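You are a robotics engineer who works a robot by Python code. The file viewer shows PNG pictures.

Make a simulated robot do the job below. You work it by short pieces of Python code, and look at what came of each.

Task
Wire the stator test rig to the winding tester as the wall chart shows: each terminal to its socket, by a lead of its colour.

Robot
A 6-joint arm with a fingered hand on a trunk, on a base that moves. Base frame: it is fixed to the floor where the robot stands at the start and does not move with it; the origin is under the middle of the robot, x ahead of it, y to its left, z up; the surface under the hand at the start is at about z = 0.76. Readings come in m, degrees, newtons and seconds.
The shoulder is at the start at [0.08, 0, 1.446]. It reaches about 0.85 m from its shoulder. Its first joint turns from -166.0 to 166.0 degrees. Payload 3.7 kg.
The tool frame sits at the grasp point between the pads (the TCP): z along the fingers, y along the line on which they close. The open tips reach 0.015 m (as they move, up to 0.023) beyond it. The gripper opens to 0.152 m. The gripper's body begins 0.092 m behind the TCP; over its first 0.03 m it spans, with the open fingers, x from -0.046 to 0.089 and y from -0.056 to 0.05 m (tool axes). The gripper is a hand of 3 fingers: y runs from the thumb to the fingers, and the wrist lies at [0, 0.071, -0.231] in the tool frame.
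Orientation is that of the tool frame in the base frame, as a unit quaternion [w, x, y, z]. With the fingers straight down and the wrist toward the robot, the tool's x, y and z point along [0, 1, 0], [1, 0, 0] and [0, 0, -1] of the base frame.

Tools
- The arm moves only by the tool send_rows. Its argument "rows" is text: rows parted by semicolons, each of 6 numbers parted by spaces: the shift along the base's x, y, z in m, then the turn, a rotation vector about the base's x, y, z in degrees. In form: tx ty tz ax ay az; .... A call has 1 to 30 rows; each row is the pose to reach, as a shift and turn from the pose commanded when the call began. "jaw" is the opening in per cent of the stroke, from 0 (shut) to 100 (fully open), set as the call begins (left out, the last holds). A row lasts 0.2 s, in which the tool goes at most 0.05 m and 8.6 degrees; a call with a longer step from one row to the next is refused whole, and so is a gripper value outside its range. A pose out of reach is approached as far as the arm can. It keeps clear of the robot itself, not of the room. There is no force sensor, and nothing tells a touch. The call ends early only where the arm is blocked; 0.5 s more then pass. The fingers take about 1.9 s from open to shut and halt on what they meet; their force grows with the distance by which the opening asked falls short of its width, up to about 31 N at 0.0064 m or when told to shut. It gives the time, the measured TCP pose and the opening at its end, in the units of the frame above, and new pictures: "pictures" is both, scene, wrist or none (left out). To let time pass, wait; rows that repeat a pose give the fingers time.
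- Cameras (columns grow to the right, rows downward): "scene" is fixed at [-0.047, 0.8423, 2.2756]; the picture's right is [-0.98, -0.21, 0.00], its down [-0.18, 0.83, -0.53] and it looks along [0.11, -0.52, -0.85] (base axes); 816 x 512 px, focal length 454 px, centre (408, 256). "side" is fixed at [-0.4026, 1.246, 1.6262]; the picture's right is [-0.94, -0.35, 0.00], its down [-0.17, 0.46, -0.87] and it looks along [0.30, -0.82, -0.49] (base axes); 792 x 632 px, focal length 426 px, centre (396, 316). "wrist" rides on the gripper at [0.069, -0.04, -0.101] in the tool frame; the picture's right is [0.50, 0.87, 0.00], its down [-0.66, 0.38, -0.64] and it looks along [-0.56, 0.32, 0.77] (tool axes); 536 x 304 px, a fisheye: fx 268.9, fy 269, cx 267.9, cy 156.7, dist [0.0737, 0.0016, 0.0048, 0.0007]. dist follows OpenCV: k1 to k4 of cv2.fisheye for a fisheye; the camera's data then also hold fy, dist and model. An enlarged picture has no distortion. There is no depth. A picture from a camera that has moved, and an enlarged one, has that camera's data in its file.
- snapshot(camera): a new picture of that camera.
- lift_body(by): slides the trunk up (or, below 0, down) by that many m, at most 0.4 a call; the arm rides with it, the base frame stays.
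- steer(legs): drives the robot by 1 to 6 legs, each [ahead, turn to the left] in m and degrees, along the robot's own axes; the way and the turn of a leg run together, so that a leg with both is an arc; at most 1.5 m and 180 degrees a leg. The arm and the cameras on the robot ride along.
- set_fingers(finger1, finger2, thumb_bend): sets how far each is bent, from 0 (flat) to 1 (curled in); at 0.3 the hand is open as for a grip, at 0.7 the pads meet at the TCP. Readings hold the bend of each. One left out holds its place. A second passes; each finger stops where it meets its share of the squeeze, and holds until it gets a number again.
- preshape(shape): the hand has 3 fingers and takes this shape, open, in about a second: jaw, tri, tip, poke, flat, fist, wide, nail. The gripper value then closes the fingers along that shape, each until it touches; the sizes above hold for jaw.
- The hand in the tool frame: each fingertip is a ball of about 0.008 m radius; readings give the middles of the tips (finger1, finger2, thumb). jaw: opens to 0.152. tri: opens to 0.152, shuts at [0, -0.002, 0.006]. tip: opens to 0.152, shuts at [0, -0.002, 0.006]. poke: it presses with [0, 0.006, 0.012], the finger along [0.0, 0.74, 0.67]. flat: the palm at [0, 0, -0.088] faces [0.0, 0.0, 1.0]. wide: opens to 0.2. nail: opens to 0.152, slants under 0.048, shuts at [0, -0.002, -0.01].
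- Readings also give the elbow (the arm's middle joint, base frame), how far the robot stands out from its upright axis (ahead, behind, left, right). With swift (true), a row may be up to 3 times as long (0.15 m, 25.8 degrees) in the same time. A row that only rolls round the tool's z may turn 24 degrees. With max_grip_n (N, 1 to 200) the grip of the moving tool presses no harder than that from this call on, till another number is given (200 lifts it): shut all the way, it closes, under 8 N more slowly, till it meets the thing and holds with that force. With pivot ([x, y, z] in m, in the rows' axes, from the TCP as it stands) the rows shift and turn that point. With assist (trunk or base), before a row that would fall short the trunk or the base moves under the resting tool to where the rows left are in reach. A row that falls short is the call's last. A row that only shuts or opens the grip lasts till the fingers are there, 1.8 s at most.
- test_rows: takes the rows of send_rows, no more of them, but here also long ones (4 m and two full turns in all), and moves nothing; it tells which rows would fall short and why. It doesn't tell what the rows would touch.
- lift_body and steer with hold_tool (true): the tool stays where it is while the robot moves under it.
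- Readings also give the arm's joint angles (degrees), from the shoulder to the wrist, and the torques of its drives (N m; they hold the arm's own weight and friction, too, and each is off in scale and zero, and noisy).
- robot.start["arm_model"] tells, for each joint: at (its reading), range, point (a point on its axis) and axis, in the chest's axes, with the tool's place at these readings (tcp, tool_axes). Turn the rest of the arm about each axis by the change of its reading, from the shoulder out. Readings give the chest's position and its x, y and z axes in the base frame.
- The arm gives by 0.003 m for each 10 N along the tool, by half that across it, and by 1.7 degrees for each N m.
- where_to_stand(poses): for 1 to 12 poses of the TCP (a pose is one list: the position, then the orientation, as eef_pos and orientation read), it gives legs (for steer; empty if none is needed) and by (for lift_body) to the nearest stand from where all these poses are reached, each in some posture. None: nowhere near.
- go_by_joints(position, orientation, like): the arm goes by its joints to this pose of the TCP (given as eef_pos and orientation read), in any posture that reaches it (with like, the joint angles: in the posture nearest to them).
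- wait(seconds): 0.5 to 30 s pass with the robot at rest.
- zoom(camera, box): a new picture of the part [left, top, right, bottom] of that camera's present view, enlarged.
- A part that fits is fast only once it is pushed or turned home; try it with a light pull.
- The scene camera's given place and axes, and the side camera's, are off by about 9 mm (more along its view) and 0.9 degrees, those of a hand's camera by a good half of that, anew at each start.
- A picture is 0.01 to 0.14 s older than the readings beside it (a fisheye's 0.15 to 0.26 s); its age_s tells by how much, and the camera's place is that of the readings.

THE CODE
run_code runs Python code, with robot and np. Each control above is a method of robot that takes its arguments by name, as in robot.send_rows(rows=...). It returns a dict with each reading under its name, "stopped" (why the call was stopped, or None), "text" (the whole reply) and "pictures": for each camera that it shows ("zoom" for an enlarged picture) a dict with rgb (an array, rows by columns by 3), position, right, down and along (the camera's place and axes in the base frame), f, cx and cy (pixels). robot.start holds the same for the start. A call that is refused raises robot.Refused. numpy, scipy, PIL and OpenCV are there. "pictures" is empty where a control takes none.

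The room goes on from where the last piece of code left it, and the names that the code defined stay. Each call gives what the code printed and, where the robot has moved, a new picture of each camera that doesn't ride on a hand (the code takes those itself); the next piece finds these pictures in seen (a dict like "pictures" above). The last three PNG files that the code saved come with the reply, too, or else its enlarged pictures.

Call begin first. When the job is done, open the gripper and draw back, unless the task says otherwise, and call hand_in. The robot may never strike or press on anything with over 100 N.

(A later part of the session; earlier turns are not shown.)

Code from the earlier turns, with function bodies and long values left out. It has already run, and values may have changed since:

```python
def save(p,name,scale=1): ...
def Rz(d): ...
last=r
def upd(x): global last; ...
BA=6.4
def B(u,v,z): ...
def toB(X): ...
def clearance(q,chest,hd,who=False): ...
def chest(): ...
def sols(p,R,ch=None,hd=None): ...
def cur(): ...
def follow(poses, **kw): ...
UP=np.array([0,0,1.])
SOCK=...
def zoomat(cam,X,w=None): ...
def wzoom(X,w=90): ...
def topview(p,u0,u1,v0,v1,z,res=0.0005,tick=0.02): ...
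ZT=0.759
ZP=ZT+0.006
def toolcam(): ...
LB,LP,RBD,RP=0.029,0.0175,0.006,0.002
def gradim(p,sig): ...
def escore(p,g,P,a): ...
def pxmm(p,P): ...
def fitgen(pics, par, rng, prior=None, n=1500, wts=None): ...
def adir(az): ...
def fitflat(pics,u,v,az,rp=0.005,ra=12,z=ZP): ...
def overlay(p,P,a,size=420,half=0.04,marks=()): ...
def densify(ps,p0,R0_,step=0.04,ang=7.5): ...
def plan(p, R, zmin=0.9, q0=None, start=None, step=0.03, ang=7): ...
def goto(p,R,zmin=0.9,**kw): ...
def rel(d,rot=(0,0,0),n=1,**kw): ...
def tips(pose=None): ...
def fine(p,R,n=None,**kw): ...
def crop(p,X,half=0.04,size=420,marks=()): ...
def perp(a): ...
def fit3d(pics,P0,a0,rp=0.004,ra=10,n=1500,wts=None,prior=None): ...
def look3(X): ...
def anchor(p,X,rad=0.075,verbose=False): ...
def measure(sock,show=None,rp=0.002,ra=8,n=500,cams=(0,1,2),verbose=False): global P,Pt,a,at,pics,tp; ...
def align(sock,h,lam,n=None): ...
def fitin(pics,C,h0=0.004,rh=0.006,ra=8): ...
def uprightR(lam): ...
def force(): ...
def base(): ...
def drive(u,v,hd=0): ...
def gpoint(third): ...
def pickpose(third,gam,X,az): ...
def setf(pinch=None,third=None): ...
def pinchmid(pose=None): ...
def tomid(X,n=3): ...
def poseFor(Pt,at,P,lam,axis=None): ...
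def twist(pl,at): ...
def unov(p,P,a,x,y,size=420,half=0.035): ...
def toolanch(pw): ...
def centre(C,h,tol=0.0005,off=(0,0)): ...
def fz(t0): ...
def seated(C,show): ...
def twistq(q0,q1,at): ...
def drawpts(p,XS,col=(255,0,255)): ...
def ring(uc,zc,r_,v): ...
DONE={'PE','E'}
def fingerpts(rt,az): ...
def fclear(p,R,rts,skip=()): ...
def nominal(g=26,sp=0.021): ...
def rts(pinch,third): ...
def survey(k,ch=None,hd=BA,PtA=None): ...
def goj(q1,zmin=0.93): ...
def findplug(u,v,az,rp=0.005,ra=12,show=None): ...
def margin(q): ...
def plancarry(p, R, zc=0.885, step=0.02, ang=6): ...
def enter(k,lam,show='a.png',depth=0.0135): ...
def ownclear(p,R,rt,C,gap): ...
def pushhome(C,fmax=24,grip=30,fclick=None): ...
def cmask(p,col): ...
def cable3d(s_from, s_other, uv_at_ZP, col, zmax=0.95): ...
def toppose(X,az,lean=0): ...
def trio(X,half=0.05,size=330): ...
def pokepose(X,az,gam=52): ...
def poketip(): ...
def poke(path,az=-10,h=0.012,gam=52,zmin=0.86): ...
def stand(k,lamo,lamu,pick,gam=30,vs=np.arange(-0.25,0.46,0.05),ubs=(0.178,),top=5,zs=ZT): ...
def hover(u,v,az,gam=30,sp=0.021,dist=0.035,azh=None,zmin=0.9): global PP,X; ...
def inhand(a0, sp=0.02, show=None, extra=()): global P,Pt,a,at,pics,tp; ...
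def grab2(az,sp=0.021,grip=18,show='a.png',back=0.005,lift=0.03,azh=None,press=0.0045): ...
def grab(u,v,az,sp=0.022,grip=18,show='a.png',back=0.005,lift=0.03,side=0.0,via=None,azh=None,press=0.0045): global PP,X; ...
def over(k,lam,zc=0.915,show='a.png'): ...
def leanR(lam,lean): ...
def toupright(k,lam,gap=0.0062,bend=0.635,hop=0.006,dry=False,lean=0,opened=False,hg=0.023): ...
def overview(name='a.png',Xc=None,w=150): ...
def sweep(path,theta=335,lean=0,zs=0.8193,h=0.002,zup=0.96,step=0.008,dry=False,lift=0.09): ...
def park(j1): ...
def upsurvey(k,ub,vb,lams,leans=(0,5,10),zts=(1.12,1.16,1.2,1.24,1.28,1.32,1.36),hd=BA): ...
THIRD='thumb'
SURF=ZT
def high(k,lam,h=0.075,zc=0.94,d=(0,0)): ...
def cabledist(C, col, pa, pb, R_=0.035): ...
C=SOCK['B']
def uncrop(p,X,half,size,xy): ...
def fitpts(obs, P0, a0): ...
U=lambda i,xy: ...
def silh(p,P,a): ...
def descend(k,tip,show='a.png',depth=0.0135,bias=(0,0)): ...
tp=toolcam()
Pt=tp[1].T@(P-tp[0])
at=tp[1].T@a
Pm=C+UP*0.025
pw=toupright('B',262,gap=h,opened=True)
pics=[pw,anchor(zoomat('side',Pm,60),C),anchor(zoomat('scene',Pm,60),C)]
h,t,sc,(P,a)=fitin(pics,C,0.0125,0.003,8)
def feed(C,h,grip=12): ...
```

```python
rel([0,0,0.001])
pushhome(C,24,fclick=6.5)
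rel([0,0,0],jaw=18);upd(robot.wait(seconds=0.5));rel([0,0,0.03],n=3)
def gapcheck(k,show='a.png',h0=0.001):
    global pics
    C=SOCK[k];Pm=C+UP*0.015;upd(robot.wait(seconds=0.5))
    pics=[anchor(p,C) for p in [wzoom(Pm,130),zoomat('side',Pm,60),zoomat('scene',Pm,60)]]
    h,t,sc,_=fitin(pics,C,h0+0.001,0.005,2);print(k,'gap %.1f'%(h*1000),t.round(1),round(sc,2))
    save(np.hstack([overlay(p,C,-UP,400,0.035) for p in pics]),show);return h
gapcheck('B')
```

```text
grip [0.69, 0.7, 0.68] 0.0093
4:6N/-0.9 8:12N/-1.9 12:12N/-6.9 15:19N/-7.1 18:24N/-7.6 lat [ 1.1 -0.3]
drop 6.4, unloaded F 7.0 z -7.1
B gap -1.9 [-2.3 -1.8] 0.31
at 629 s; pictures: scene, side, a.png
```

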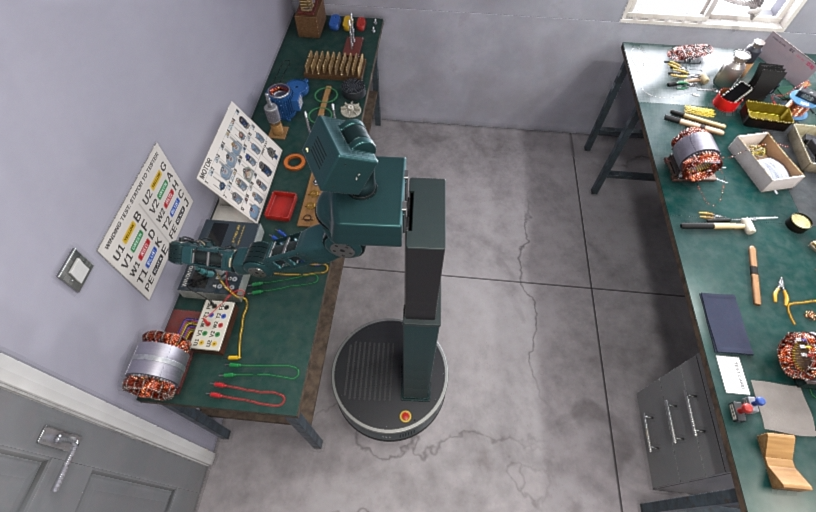

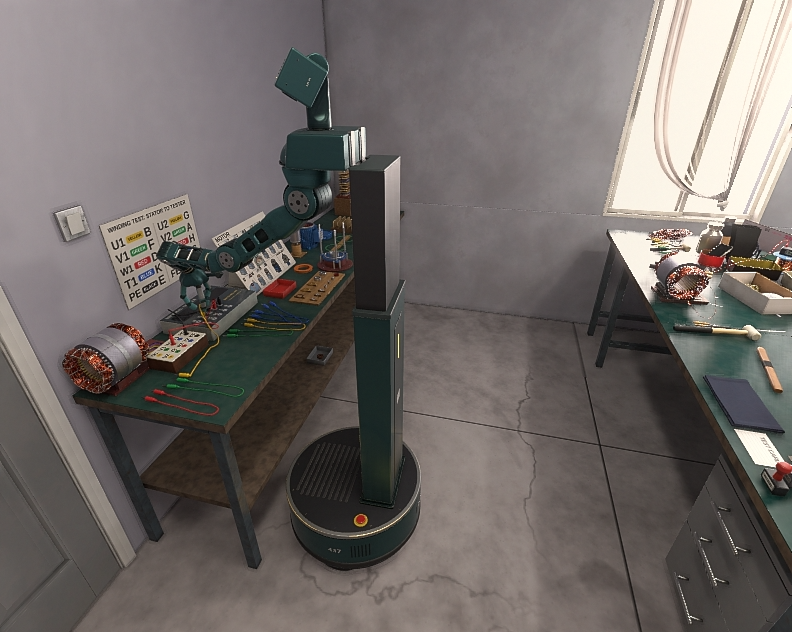

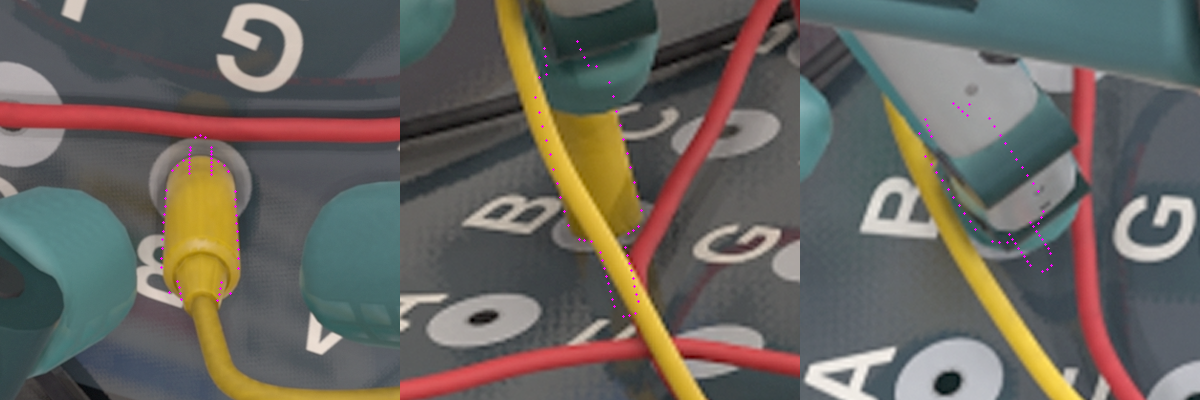

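```python
DONE.add('B')
rel([0,0,0.03],n=3);upd(robot.lift_body(by=0.06));upd(robot.wait(seconds=0.5));print(last['chest position'],last['joint angles'])
s1,s2=overview('a.png',B(0.72,0.25,0.8),150)
u,v,az=findplug(0.697,0.356,5,0.008,20);n2=findplug(0.688,0.385,0)
save(topview(zoomat('scene',B(0.66,0.3,0.77),200),0.5,0.85,0.05,0.52,ZP,0.0006),'b.png')
```

```text
[0.1546, 0.2071, 1.3917] [6.4, 47.9, 0.0, 51.1, -40.5, -99.8, -92.7]
plug [0.697  0.3599 7.1264 0.7543]
plug [0.6864 0.3835 4.301  0.6063]
at 632 s; pictures: scene, side, a.png, b.png
```

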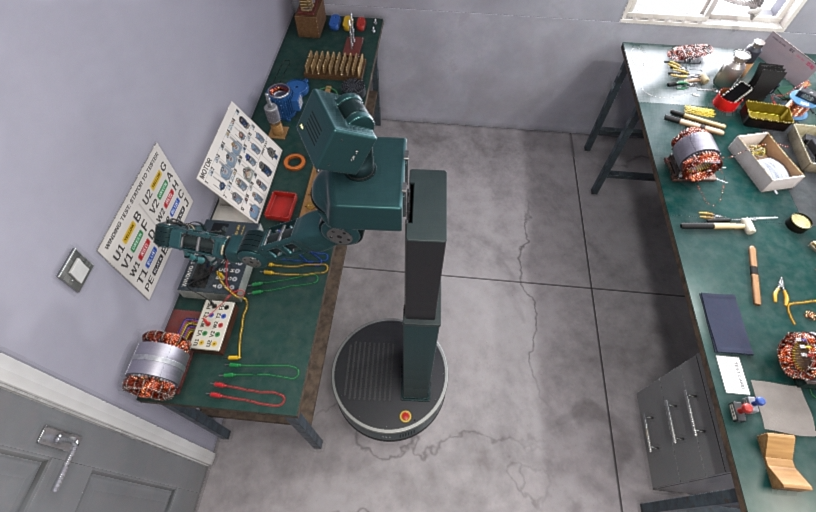

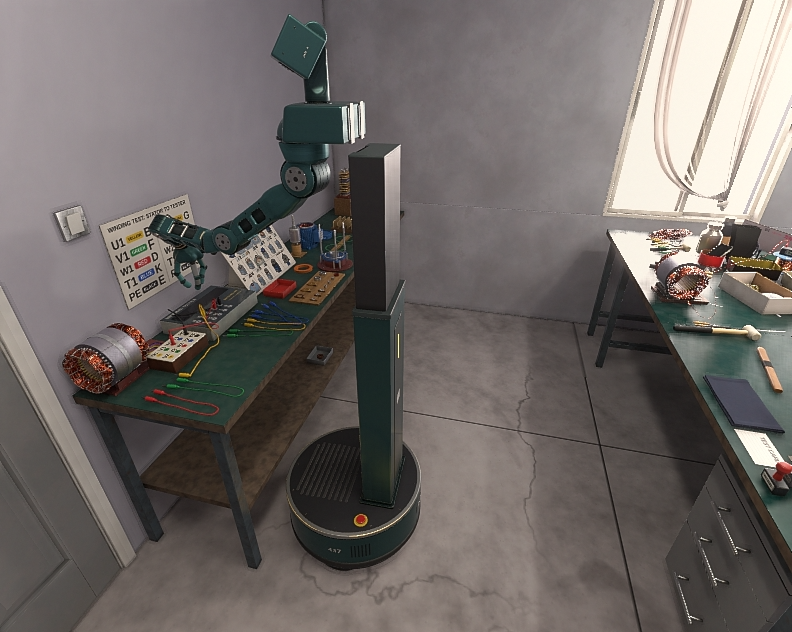

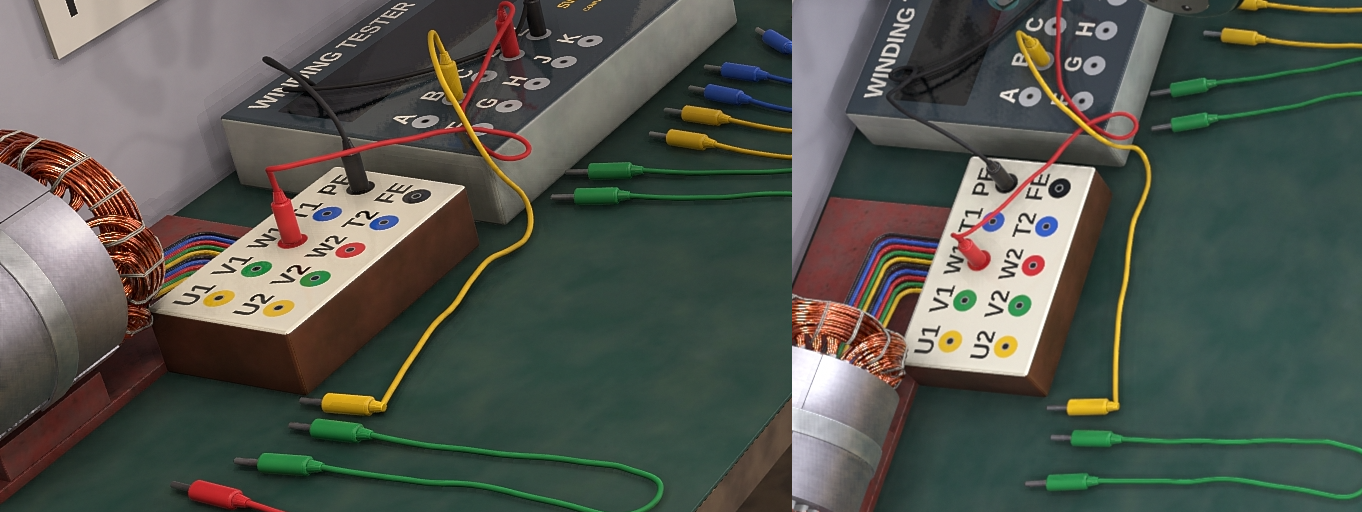

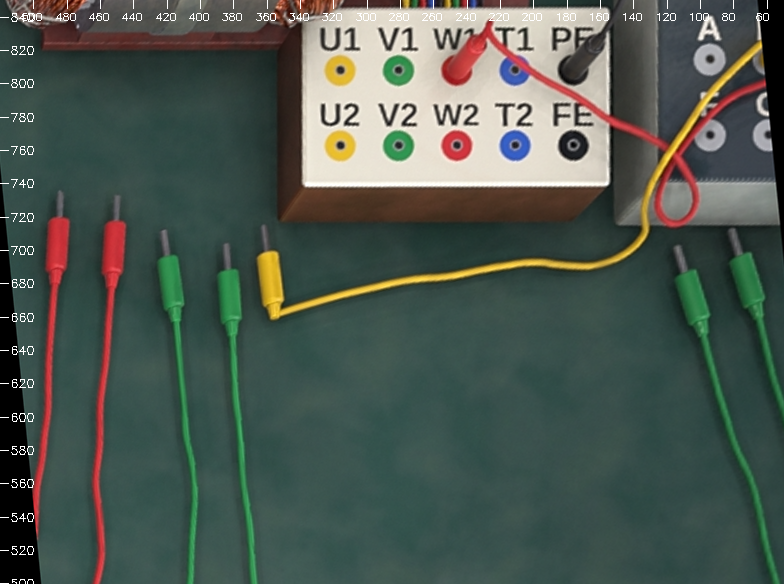

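```python
robot.preshape(shape='poke');upd(robot.lift_body(by=-0.04));print(last['fingertips'],last['chest position'])
for azp in (10,0,20):
    p,R=pokepose(B(0.646,0.366,ZT+0.012),azp,52);q=sols(p,R);print(azp,[(x.round(),round(margin(x)),clearance(x,*chest(),True)) for x in q])
poke([(0.646,0.365),(0.661,0.366),(0.664,0.348)],az=10,zmin=0.95)
upd(robot.wait(seconds=0.5))
save(trio(B(0.68,0.35,ZP),0.06,400),'a.png')
```

```text
[[0.0172, 0.0103, -0.0336], [-0.0168, 0.0105, -0.0341], [-0.0006, 0.0002, 0.0059]] [0.154, 0.2069, 1.3529]
10 [(array([-33.,  -7.,   0.,  84., -91., -25., -83.]), 13, (0.05547534999280184, 'table', 0)), (array([-33.,  -7.,   0.,  84.,  89.,  25.,  97.]), 13, (0.05542457274722117, 'table', 0))]
0 [(array([-40.,  -4.,   0.,  80., -87., -41., -83.]), 19, (0.05547825876961137, 'table', 0)), (array([-40.,  -4.,   0.,  80.,  93.,  41.,  97.]), 14, (0.05542590803216101, 'table', 0))]
20 [(array([ -25.,   -9.,    0.,   85., -103.,   -7.,  -75.]), 9, (0.05547638774466917, 'table', 0)), (array([-25.,  -9.,   0.,  85.,  77.,   7., 105.]), 9, (0.05542194465526434, 'table', 0))]
poke start [-1.5 -0.3  0.9]
at 648 s; pictures: scene, side, a.png
```

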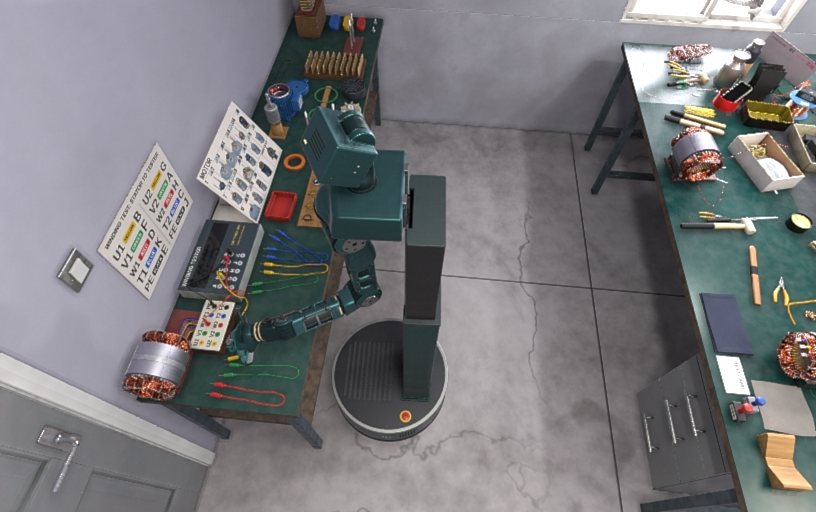

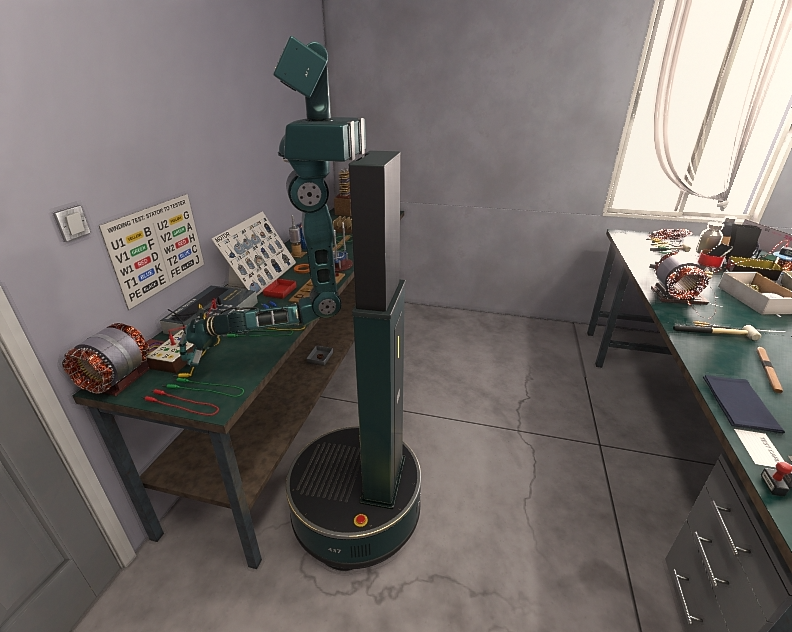

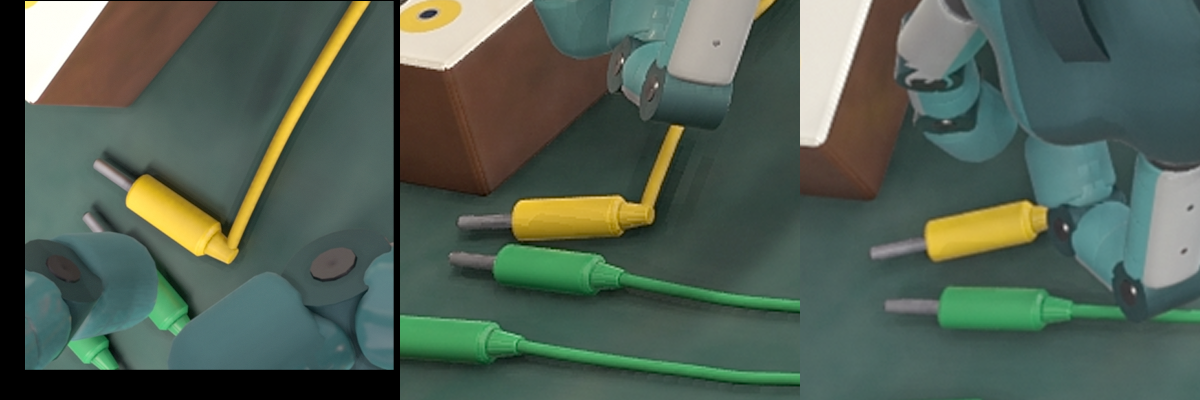

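```python
def findplug3(u,v,az,rp=0.006,ra=15,show=None,wr=True):
    Xc=B(u,v,SURF+0.006);ps=[zoomat('side',Xc),zoomat('scene',Xc)]+([wzoom(Xc-adir(az)*0.01,130)] if wr else []);r_=fitflat(ps,u,v,az,rp,ra,z=SURF+0.006);print('plug',np.round(r_,4))
    if show: save(np.hstack([overlay(p,B(r_[0],r_[1],SURF+0.006),adir(r_[2]),400,0.06) for p in ps]),show)
    return r_[:3]
u,v,az=findplug3(0.697,0.364,25,0.008,15,'a.png');n2=findplug(0.6864,0.3835,4)
```

```text
plug [ 0.6963  0.3645 18.4406  0.7639]
plug [0.6864 0.3835 4.3456 0.645 ]
at 648 s; pictures: a.png
```

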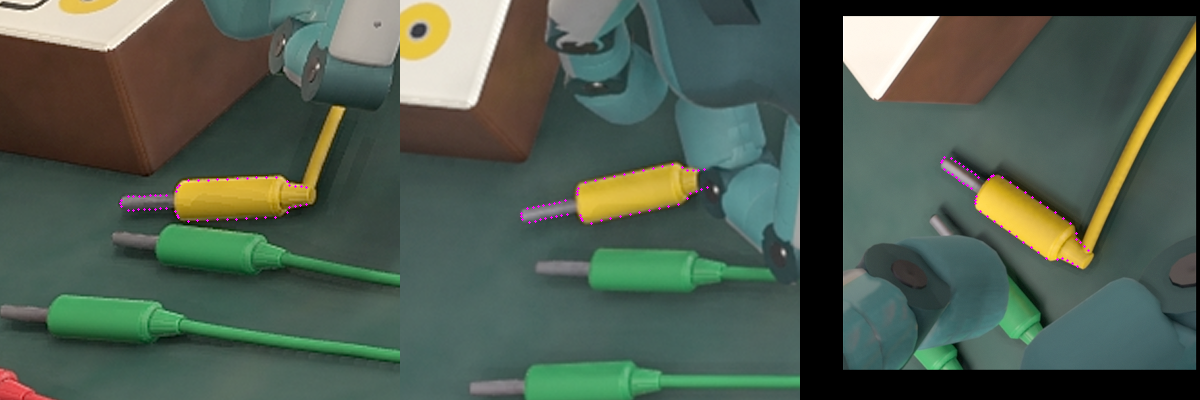

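```python
poke([(0.683,0.339),(0.660,0.336),(0.628,0.328)],az=10,h=0.011,zmin=0.83)
upd(robot.wait(seconds=0.5))
save(trio(B(0.65,0.35,ZP),0.07,400),'a.png')
```

```text
poke start [0.6 0.5 0.8]
at 658 s; pictures: scene, side, a.png
```

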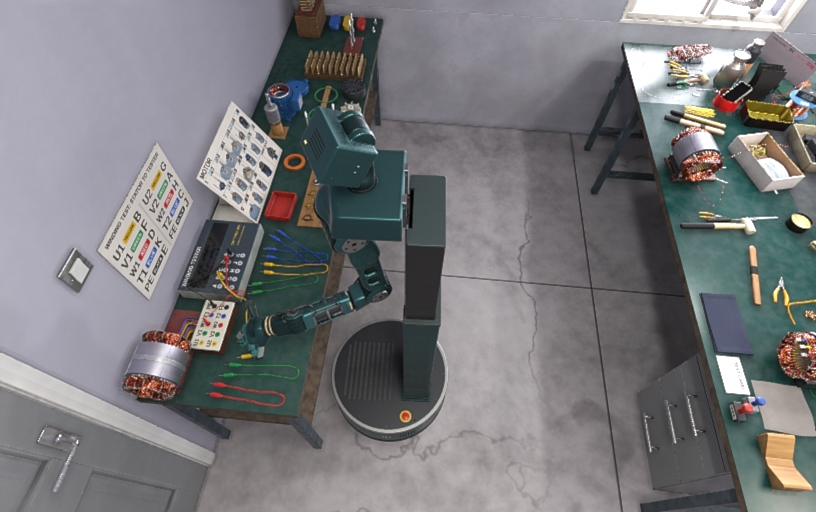

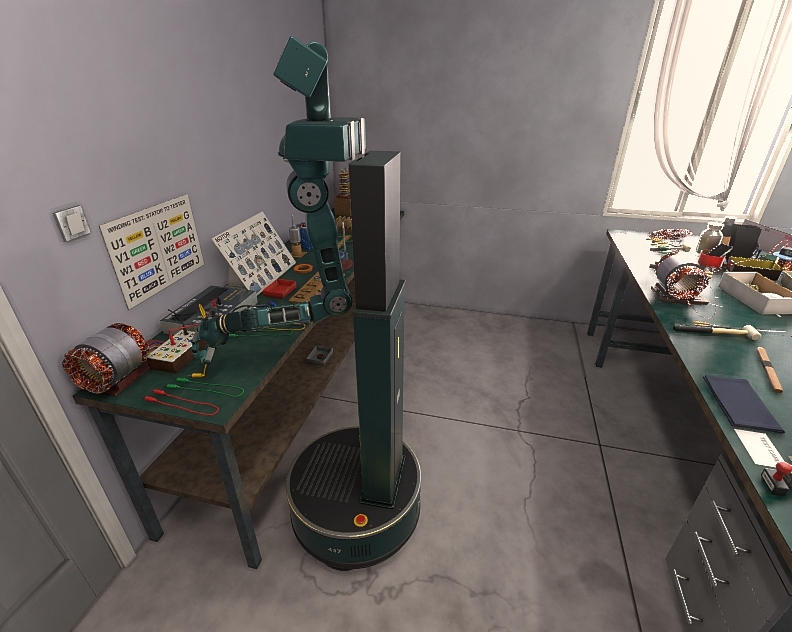

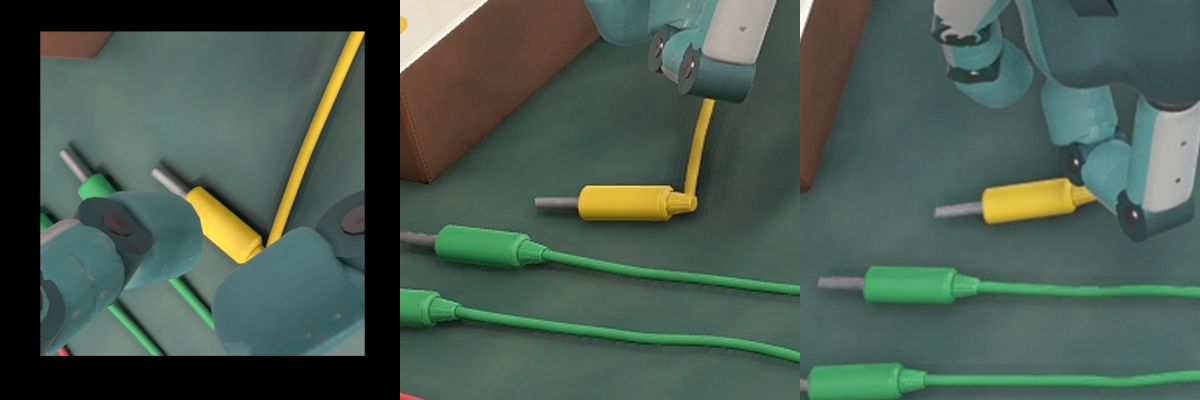

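```python
u,v,az=findplug3(0.648,0.349,15,0.008,15,'a.png')
def pickcheck(u,v,az,zts=(1.28,1.32,1.36,1.40),gam=30,b=None):
    ub,vb,hd=base() if b is None else b
    Xg=B(u,v,SURF+0.0105)-adir(az)*0.022;p,R=pickpose(THIRD,gam,Xg,az)
    for zt in zts:
        ch=B(ub,vb,zt);print(zt,[[(q.round().astype(int).tolist(),round(margin(q)),round(clearance(q,ch,hd+BA),3)) for q in sols(p+UP*dz,R,ch,hd+BA)] for dz in (0,0.06)])
pickcheck(u,v,az)
stand('U1',250,345,(u,v,az),vs=np.arange(0.05,0.26,0.025),top=8)
```

```text
plug [ 0.6535  0.3527 13.2726  0.6184]
1.28 [[([-32, -16, 0, 90, -140, -34, -39], 3, 0.027), ([-32, -16, 0, 90, 40, 34, 141], 3, 0.027)], [([-32, -19, 0, 106, -123, -25, -58], 0, 0.087), ([-32, -19, 0, 106, 57, 25, 122], 0, 0.087)]]
1.32 [[([-32, -13, 0, 77, -147, -41, -30], 7, 0.027), ([-32, -13, 0, 77, 33, 41, 150], 7, 0.027)], [([-32, -17, 0, 95, -135, -31, -44], 2, 0.087), ([-32, -17, 0, 95, 45, 31, 136], 2, 0.087)]]
1.36 [[([-32, -8, 0, 62, -152, -50, -22], 12, 0.027), ([-32, -8, 0, 62, 28, 50, 158], 5, 0.027)], [([-32, -15, 0, 84, -144, -37, -34], 5, 0.087), ([-32, -15, 0, 84, 36, 37, 146], 5, 0.087)]]
1.4 [[([-32, 1, 0, 38, -157, -63, -15], 7, 0.027)], [([-32, -10, 0, 70, -150, -45, -26], 9, 0.087), ([-32, -10, 0, 70, 30, 45, 154], 9, 0.087)]]
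U1 250 345 [(14, 0.178, 0.15, 1.36, [16, 14, 29], 71), (13, 0.178, 0.13, 1.36, [21, 13, 23], 75), (11, 0.178, 0.18, 1.36, [11, 13, 29], 67), (10, 0.178, 0.08, 1.32, [28, 10, 20], 84), (8, 0.178, 0.1, 1.32, [23, 8, 28], 81), (7, 0.178, 0.13, 1.32, [18, 7, 32], 78), (6, 0.178, 0.15, 1.32, [13, 6, 29], 74), (5, 0.178, 0.05, 1.28, [32, 5, 23], 89)]
at 658 s; pictures: a.png
```

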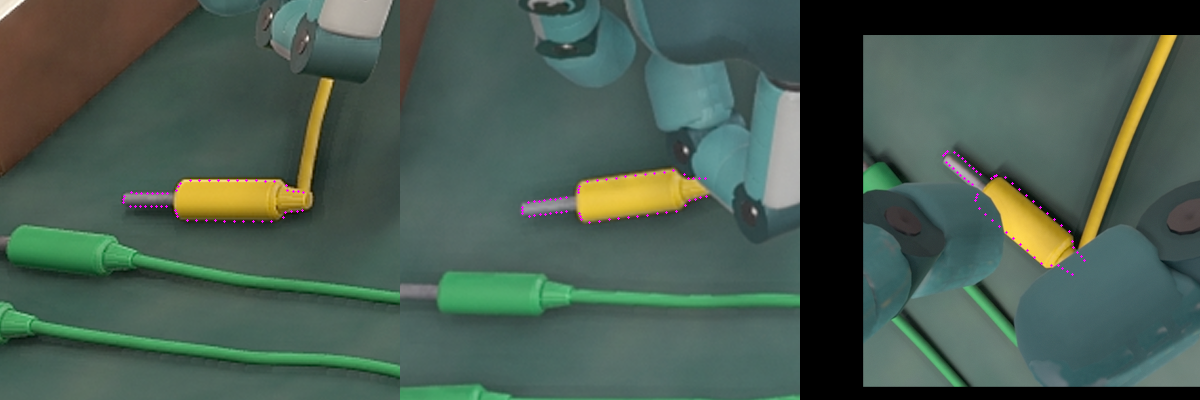

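```python
robot.preshape(shape='tip');setf(0.56,0.56);setf(0.648,0.6)
hover(u,v,az,30,zmin=0.83)
off=grab(u,v,az,sp=0.021,grip=26,side=-0.001,press=0.0058,back=0.0)
```

```text
hover q [-31.8, -13.4, 0.0, 77.3, -147.6, -41.6, -29.4]
at [-0.7 -1.2  0.6]
down [ 0.8  0.8 -1. ]
[0.66, 0.68, 0.6] [ 2.7  0.1 -1.8]
[0.65, 0.69, 0.6] [[0.014, 0.0083, 0.0084], [-0.0076, 0.0056, 0.0072], [0.0002, -0.0267, 0.0062]]
inhand sc 0.47 gamma 17.1 sp 21.8 off 2.5 sep 21.8 [0.0039 0.0029 0.0293] [ 0.0342 -0.2942  0.9551]
at 673 s; pictures: scene, side, a.png
```

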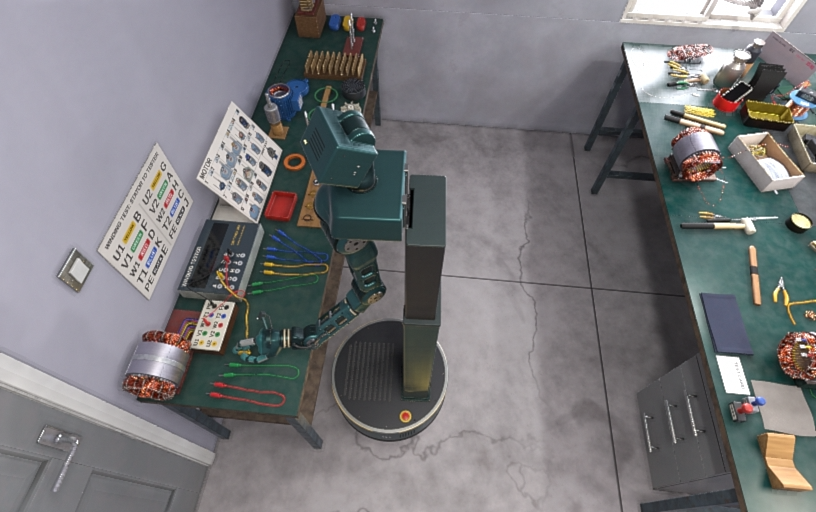

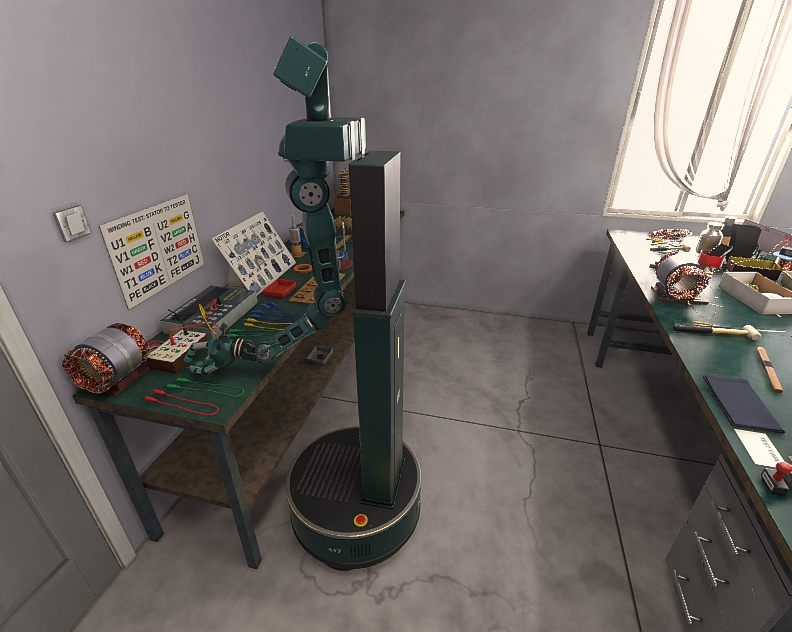

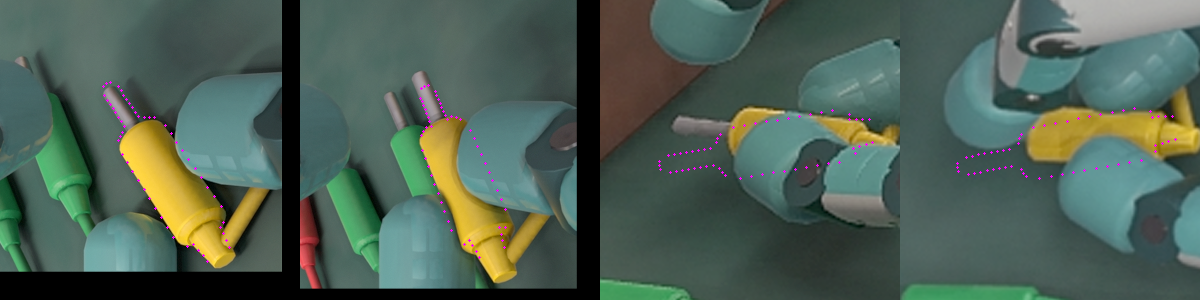

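```python
def report():
    ft=np.array(last['fingertips']);Mt=(ft[0]+ft[1])/2 if THIRD=='thumb' else (ft[1]+ft[2])/2
    T3=Rz(0 if THIRD=='thumb' else 120);a_=T3.T@at;d=T3.T@(Pt-Mt);g=np.arctan2(-a_[1],a_[2]);s=np.array([0,np.cos(g),np.sin(g)])
    print('gamma %.1f yaw %.1f sp %.1f off %.1f side %.1f'%(np.degrees(g),np.degrees(a_[0]),d@a_*1000,d@s*1000,(d-a_*(d@a_))[0]*1000));return d@s*1000
def inhand(a0,sp=0.020,show=None,extra=()):
    global Pt,at,pics,P,a,tp
    tp=toolcam();T3=Rz(0 if THIRD=='thumb' else 120);ft=np.array(last['fingertips']);Mt=(ft[0]+ft[1])/2 if THIRD=='thumb' else (ft[1]+ft[2])/2
    M=tp[0]+tp[1]@Mt;pw=wzoom(M+a0*0.005,130);tp=toolanch(pw);g0=np.degrees(np.arccos((tp[1].T@a0)[2]));pics=[pw,zoomat('side',M),zoomat('scene',M)]
    def par(x):
        g=np.radians(g0+x[0]);a_=T3@np.array([np.radians(x[3]),-np.sin(g),np.cos(g)]);a_/=np.linalg.norm(a_);s=T3@np.array([0,np.cos(g),np.sin(g)])
        return tp[0]+tp[1]@(Mt+s*(0.005+x[1])+a_*(sp+x[2])+T3[:,0]*x[4]),tp[1]@a_
    x,sc=fitgen(pics,par,[20,0.004,0.006,5,0.001],n=1500,prior=lambda y:0.005*(y**2).sum(),wts=[2,1,1]);P,a=par(x);Pt=tp[1].T@(P-tp[0]);at=tp[1].T@a
    print('inhand sc %.2f'%sc,end=' ');o=report()
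    if show: save(np.hstack(list(extra)+[overlay(p,P,a,300,0.035) for p in pics]),show)
    return o
inhand(adir(az),0.019,'a.png')
```

```text
inhand sc 0.53 gamma 28.5 yaw 10.2 sp 18.1 off 2.8 side 0.2
at 673 s; pictures: a.png
```

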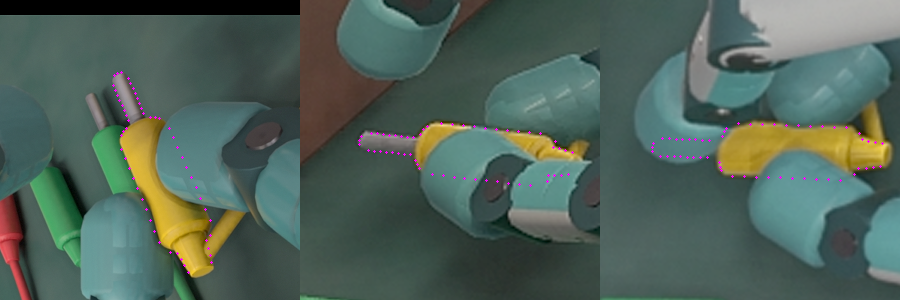

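```python
setf(None,0.64)
for lam in (240,245,250,255):
    p,R=poseFor(Pt,at,SOCK['U1']+UP*0.006,lam);print(lam,fclear(p,R,rts(0.013,0.02),['U1']),fclear(p,R,rts(0.022,0.022),['U1']),[round(margin(q)) for q in sols(p,R)],[round(margin(q)) for q in sols(p+UP*0.06,R)])
```

```text
240 (2.5, 'rig') (1.6, 'rig') [18] [6]
245 (2.5, 'rig') (1.6, 'rig') [20] [8]
250 (2.5, 'rig') (1.6, 'rig') [21] [9]
255 (2.5, 'rig') (1.6, 'rig') [23] [11]
at 674 s; pictures: scene, side
```

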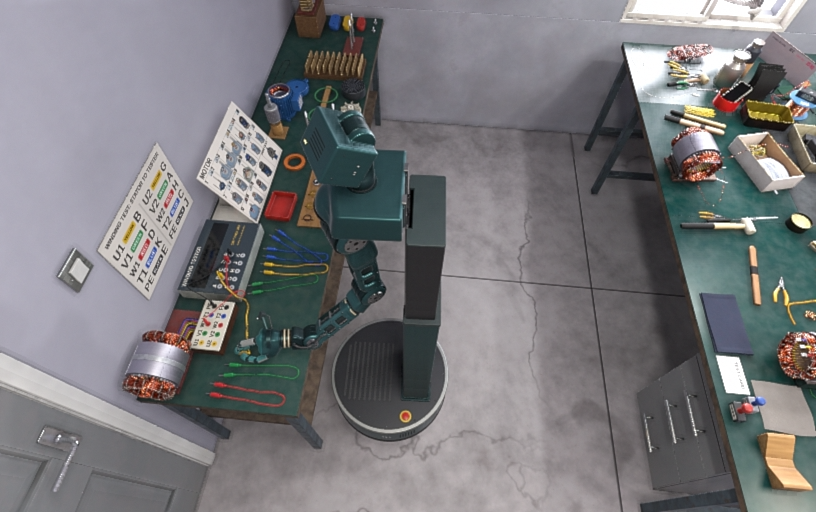

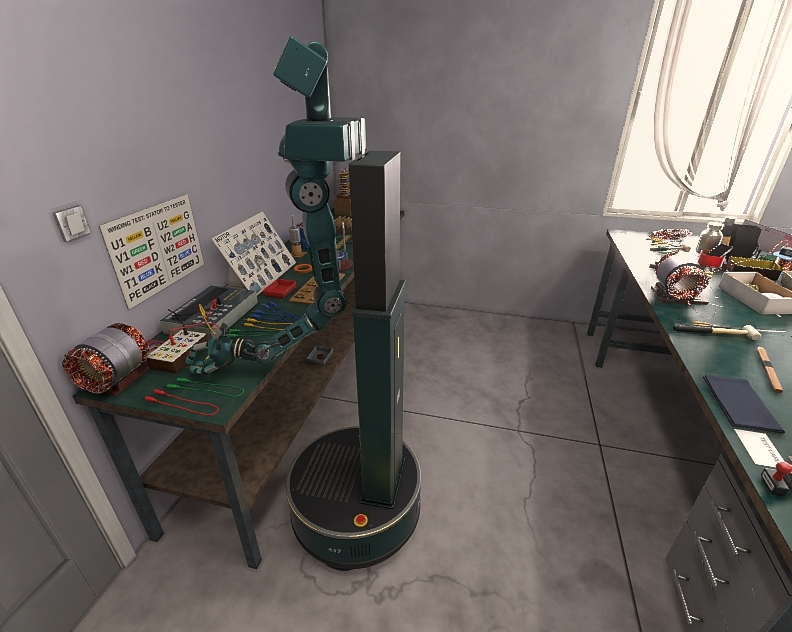

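```python
def high(k,lam,h=0.075,zc=0.94,d=(0,0),show='a.png',meas=True):
    p,R=poseFor(Pt,at,SOCK[k]+UP*(LP+h)+B(d[0],d[1],0),lam)
    c=plancarry(p,R,zc);fc=[fclear(p_,R_,rts(0.013,0.022)) for p_,R_ in c[3:]];print('path clear',min(fc))
    if min(fc)[0]<0: raise Exception('path refused')
    follow(c);upd(robot.wait(seconds=0.5));print(last['bend'],last['joint angles'])
    if meas: measure(k,show,rp=0.003,ra=10,n=1000);report()
high('U1',245,0.025,0.90,(-0.008,0))
s1,s2=overview('b.png',B(0.75,0.25,0.83),140)
```

```text
carry twist 72 {'ok': np.True_, 'margin': np.float64(4.8), 'clear': (0.06230229495733058, 'table', 0), 'jump': 7, 'q': array([ -10.4,   31.1,    0. ,   72.9,  -15.9, -104.2,  -49.2])}
path clear (20.8, 'winding')
[0.65, 0.69, 0.64] [-10.4, 30.7, 0.0, 73.3, -16.0, -104.2, -49.0]
U1 tip [-7.8 -2.  22.9] tilt [-1.  -1.7] sc 0.41 moved 2.1mm 1.9deg [2, 5, 3] [0.65, 0.69, 0.64]
gamma 30.4 yaw 10.2 sp 18.6 off 3.6 side -1.4
at 685 s; pictures: scene, side, a.png, b.png
```

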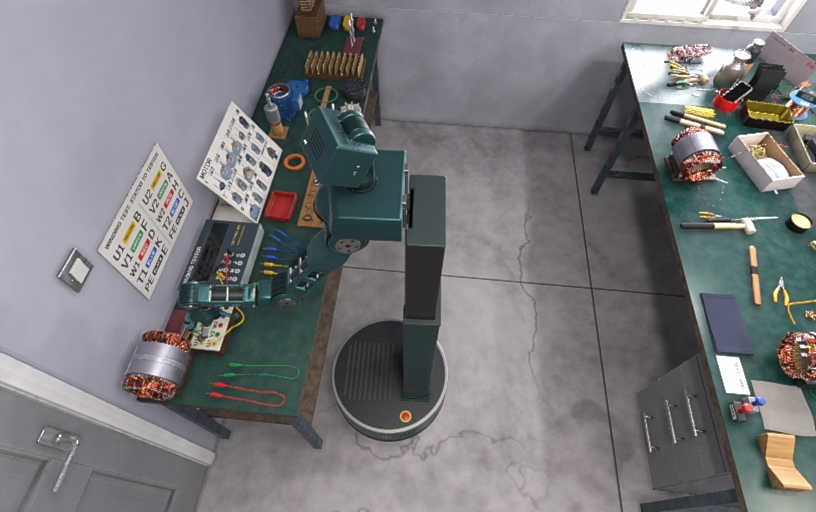

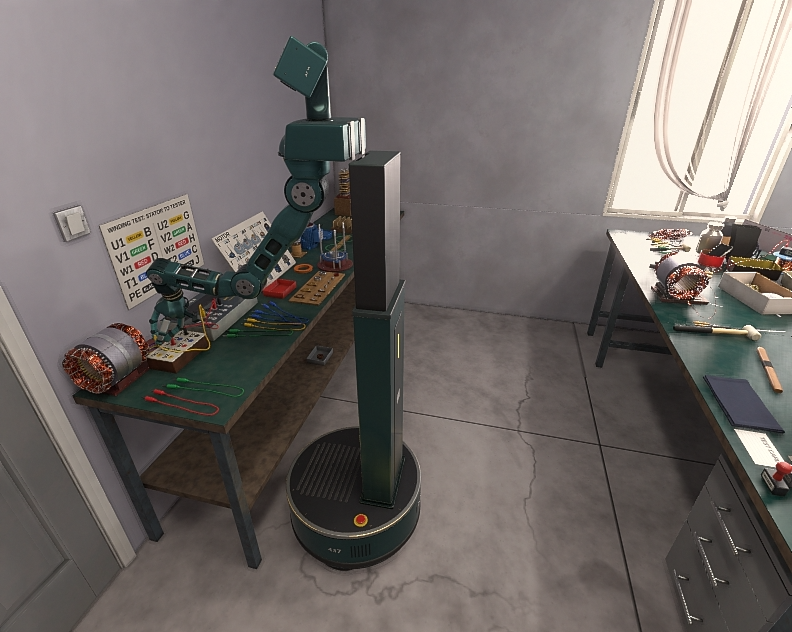

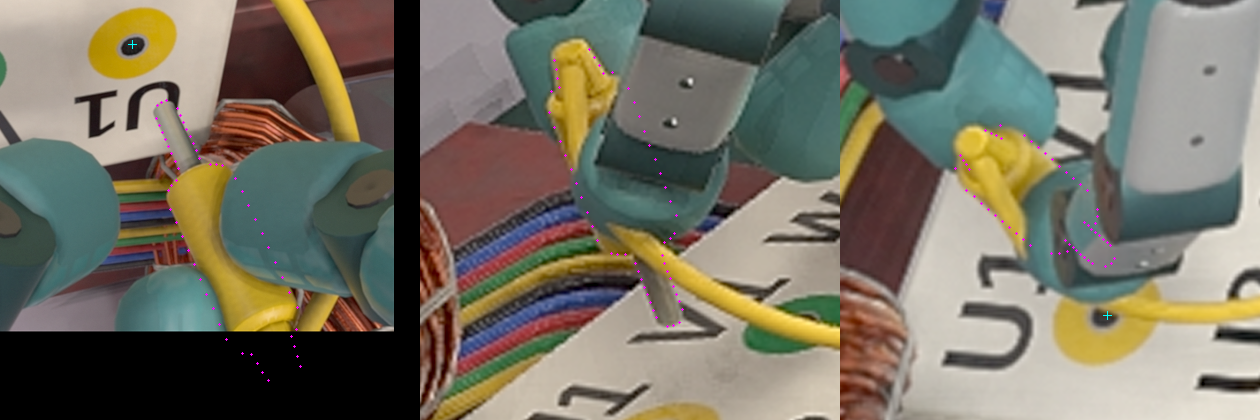

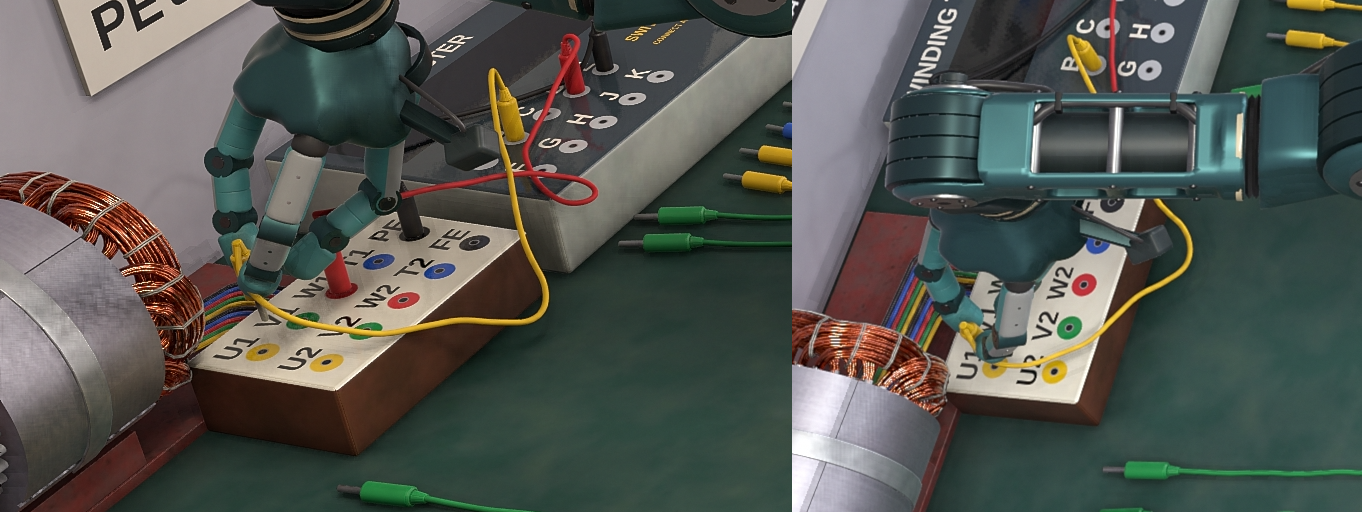

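```python
def measure(sock,show=None,rp=0.002,ra=8,n=500,cams=(0,1,2),verbose=False):
    global Pt,at,pics,P,a,tp
    upd(robot.wait(seconds=0.5));tp=toolcam();P0=tp[0]+tp[1]@Pt;a0=tp[1]@at;C=SOCK[sock]
    pics=[wzoom(P0-a0*0.004,160),zoomat('side',P0),zoomat('scene',P0)];pics=[anchor(p,C,verbose=verbose) for p in pics]
    P,a,sc=fit3d([pics[i] for i in cams],P0,a0,rp,ra,n)
    dch=(np.linalg.norm(P-P0)*1000,np.degrees(np.arccos(min(1,a@a0))))
    Pt=tp[1].T@(P-tp[0]);at=tp[1].T@a;tip=toB(P+a*LP-C)*1000
    print(sock,'tip',tip.round(1),'tilt',np.degrees(toB(a)[:2]).round(1),'sc %.2f moved %.1fmm %.1fdeg'%(sc,*dch),[p['anch'] for p in pics],last['bend'])
    if show: save(np.hstack([overlay(p,P,a,marks=[C],half=0.04) for p in pics]),show)
    return tip
def aim(k,lam,h=0.008,show='a.png'):
    for i in range(4):
        align(k,h,lam);tip=measure(k,show,rp=0.0015,ra=4,n=300)
        if np.hypot(*tip[:2])<0.9 and np.degrees(np.arccos(-a[2]))<2.2: break
    return tip
measure('U1',rp=0.002,ra=5);tip=aim('U1',245);report()
```

```text
U1 tip [-7.5 -2.  22.9] tilt [-0.6 -1.8] sc 0.46 moved 0.1mm 0.4deg [2, 5, 3] [0.65, 0.69, 0.64]
U1 tip [ 0.6 -0.9  8.1] tilt [-0.5  0. ] sc 0.44 moved 1.4mm 0.6deg [2, 5, 2] [0.65, 0.69, 0.64]
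U1 tip [-0.6  0.2  7.7] tilt [-0.4  0.2] sc 0.45 moved 0.5mm 0.2deg [2, 5, 2] [0.65, 0.69, 0.64]
gamma 30.6 yaw 10.1 sp 19.2 off 4.0 side -0.8
at 688 s; pictures: scene, side, a.png
```

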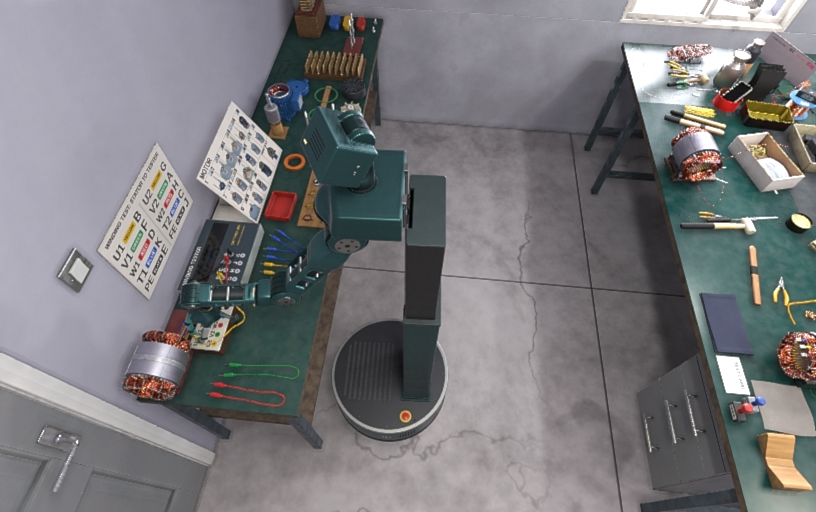

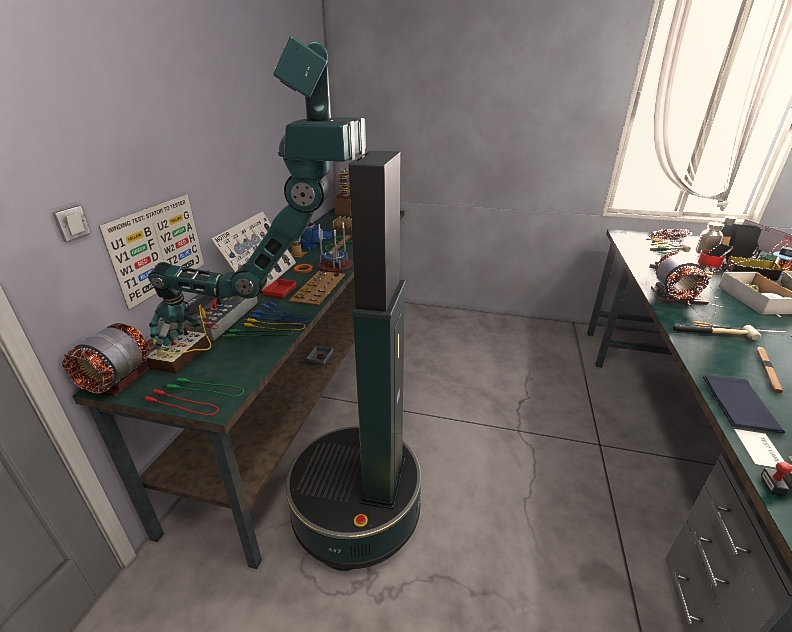

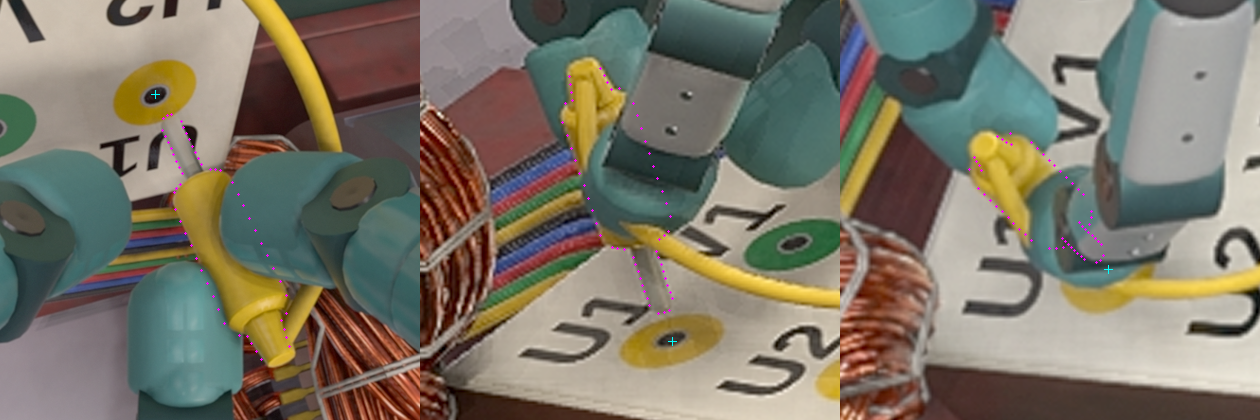

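```python
def sepn():
    ft=np.array(last['fingertips']);return 1000*np.linalg.norm(ft[0]-ft[1]) if THIRD=='thumb' else 1000*np.linalg.norm(ft[1]-ft[2])
def descend(k,tip,show='a.png',target=-10.5,bias=(0,0),fstop=8):
    global pics
    C=SOCK[k];z0=tp[0][2];t0=force()[1];s0=sepn();log=[]
    rel(-B(tip[0]-bias[0],tip[1]-bias[1],tip[2]-2)*0.001,n=2);upd(robot.wait(seconds=0.5))
    for dz in (0.005,0.003,0.003,0.003,0.002):
        rel([0,0,-dz],n=2);upd(robot.wait(seconds=0.5));z=tip[2]+(np.mean([toolcam()[0][2],cur()[0][2]])-z0)*1000;F=fz(t0);log.append('%.1f/%.1fN/%.1f'%(z,F,sepn()))
        if z<target+1 or F>fstop or s0-sepn()>1.5: break
    print('descend',log)
    Pm=C+UP*0.02;pics=[anchor(p,C) for p in [wzoom(Pm,150),zoomat('side',Pm,60),zoomat('scene',Pm,60)]]
    h,t,sc,(P_,a_)=fitin(pics,C,min(0.0135,LP+z*0.001),0.006,8);print('gap %.1f'%(h*1000),t.round(1),round(sc,2))
    save(np.hstack([overlay(p,P_,a_,400,0.04) for p in pics]),show);return h
h=descend('U1',tip)
```

```text
descend ['-2.8/0.7N/22.4', '-4.8/4.0N/22.4', '-6.8/5.7N/22.4', '-11.2/3.9N/22.4']
gap 7.1 [0.  0.1] 0.3
at 694 s; pictures: scene, side, a.png
```

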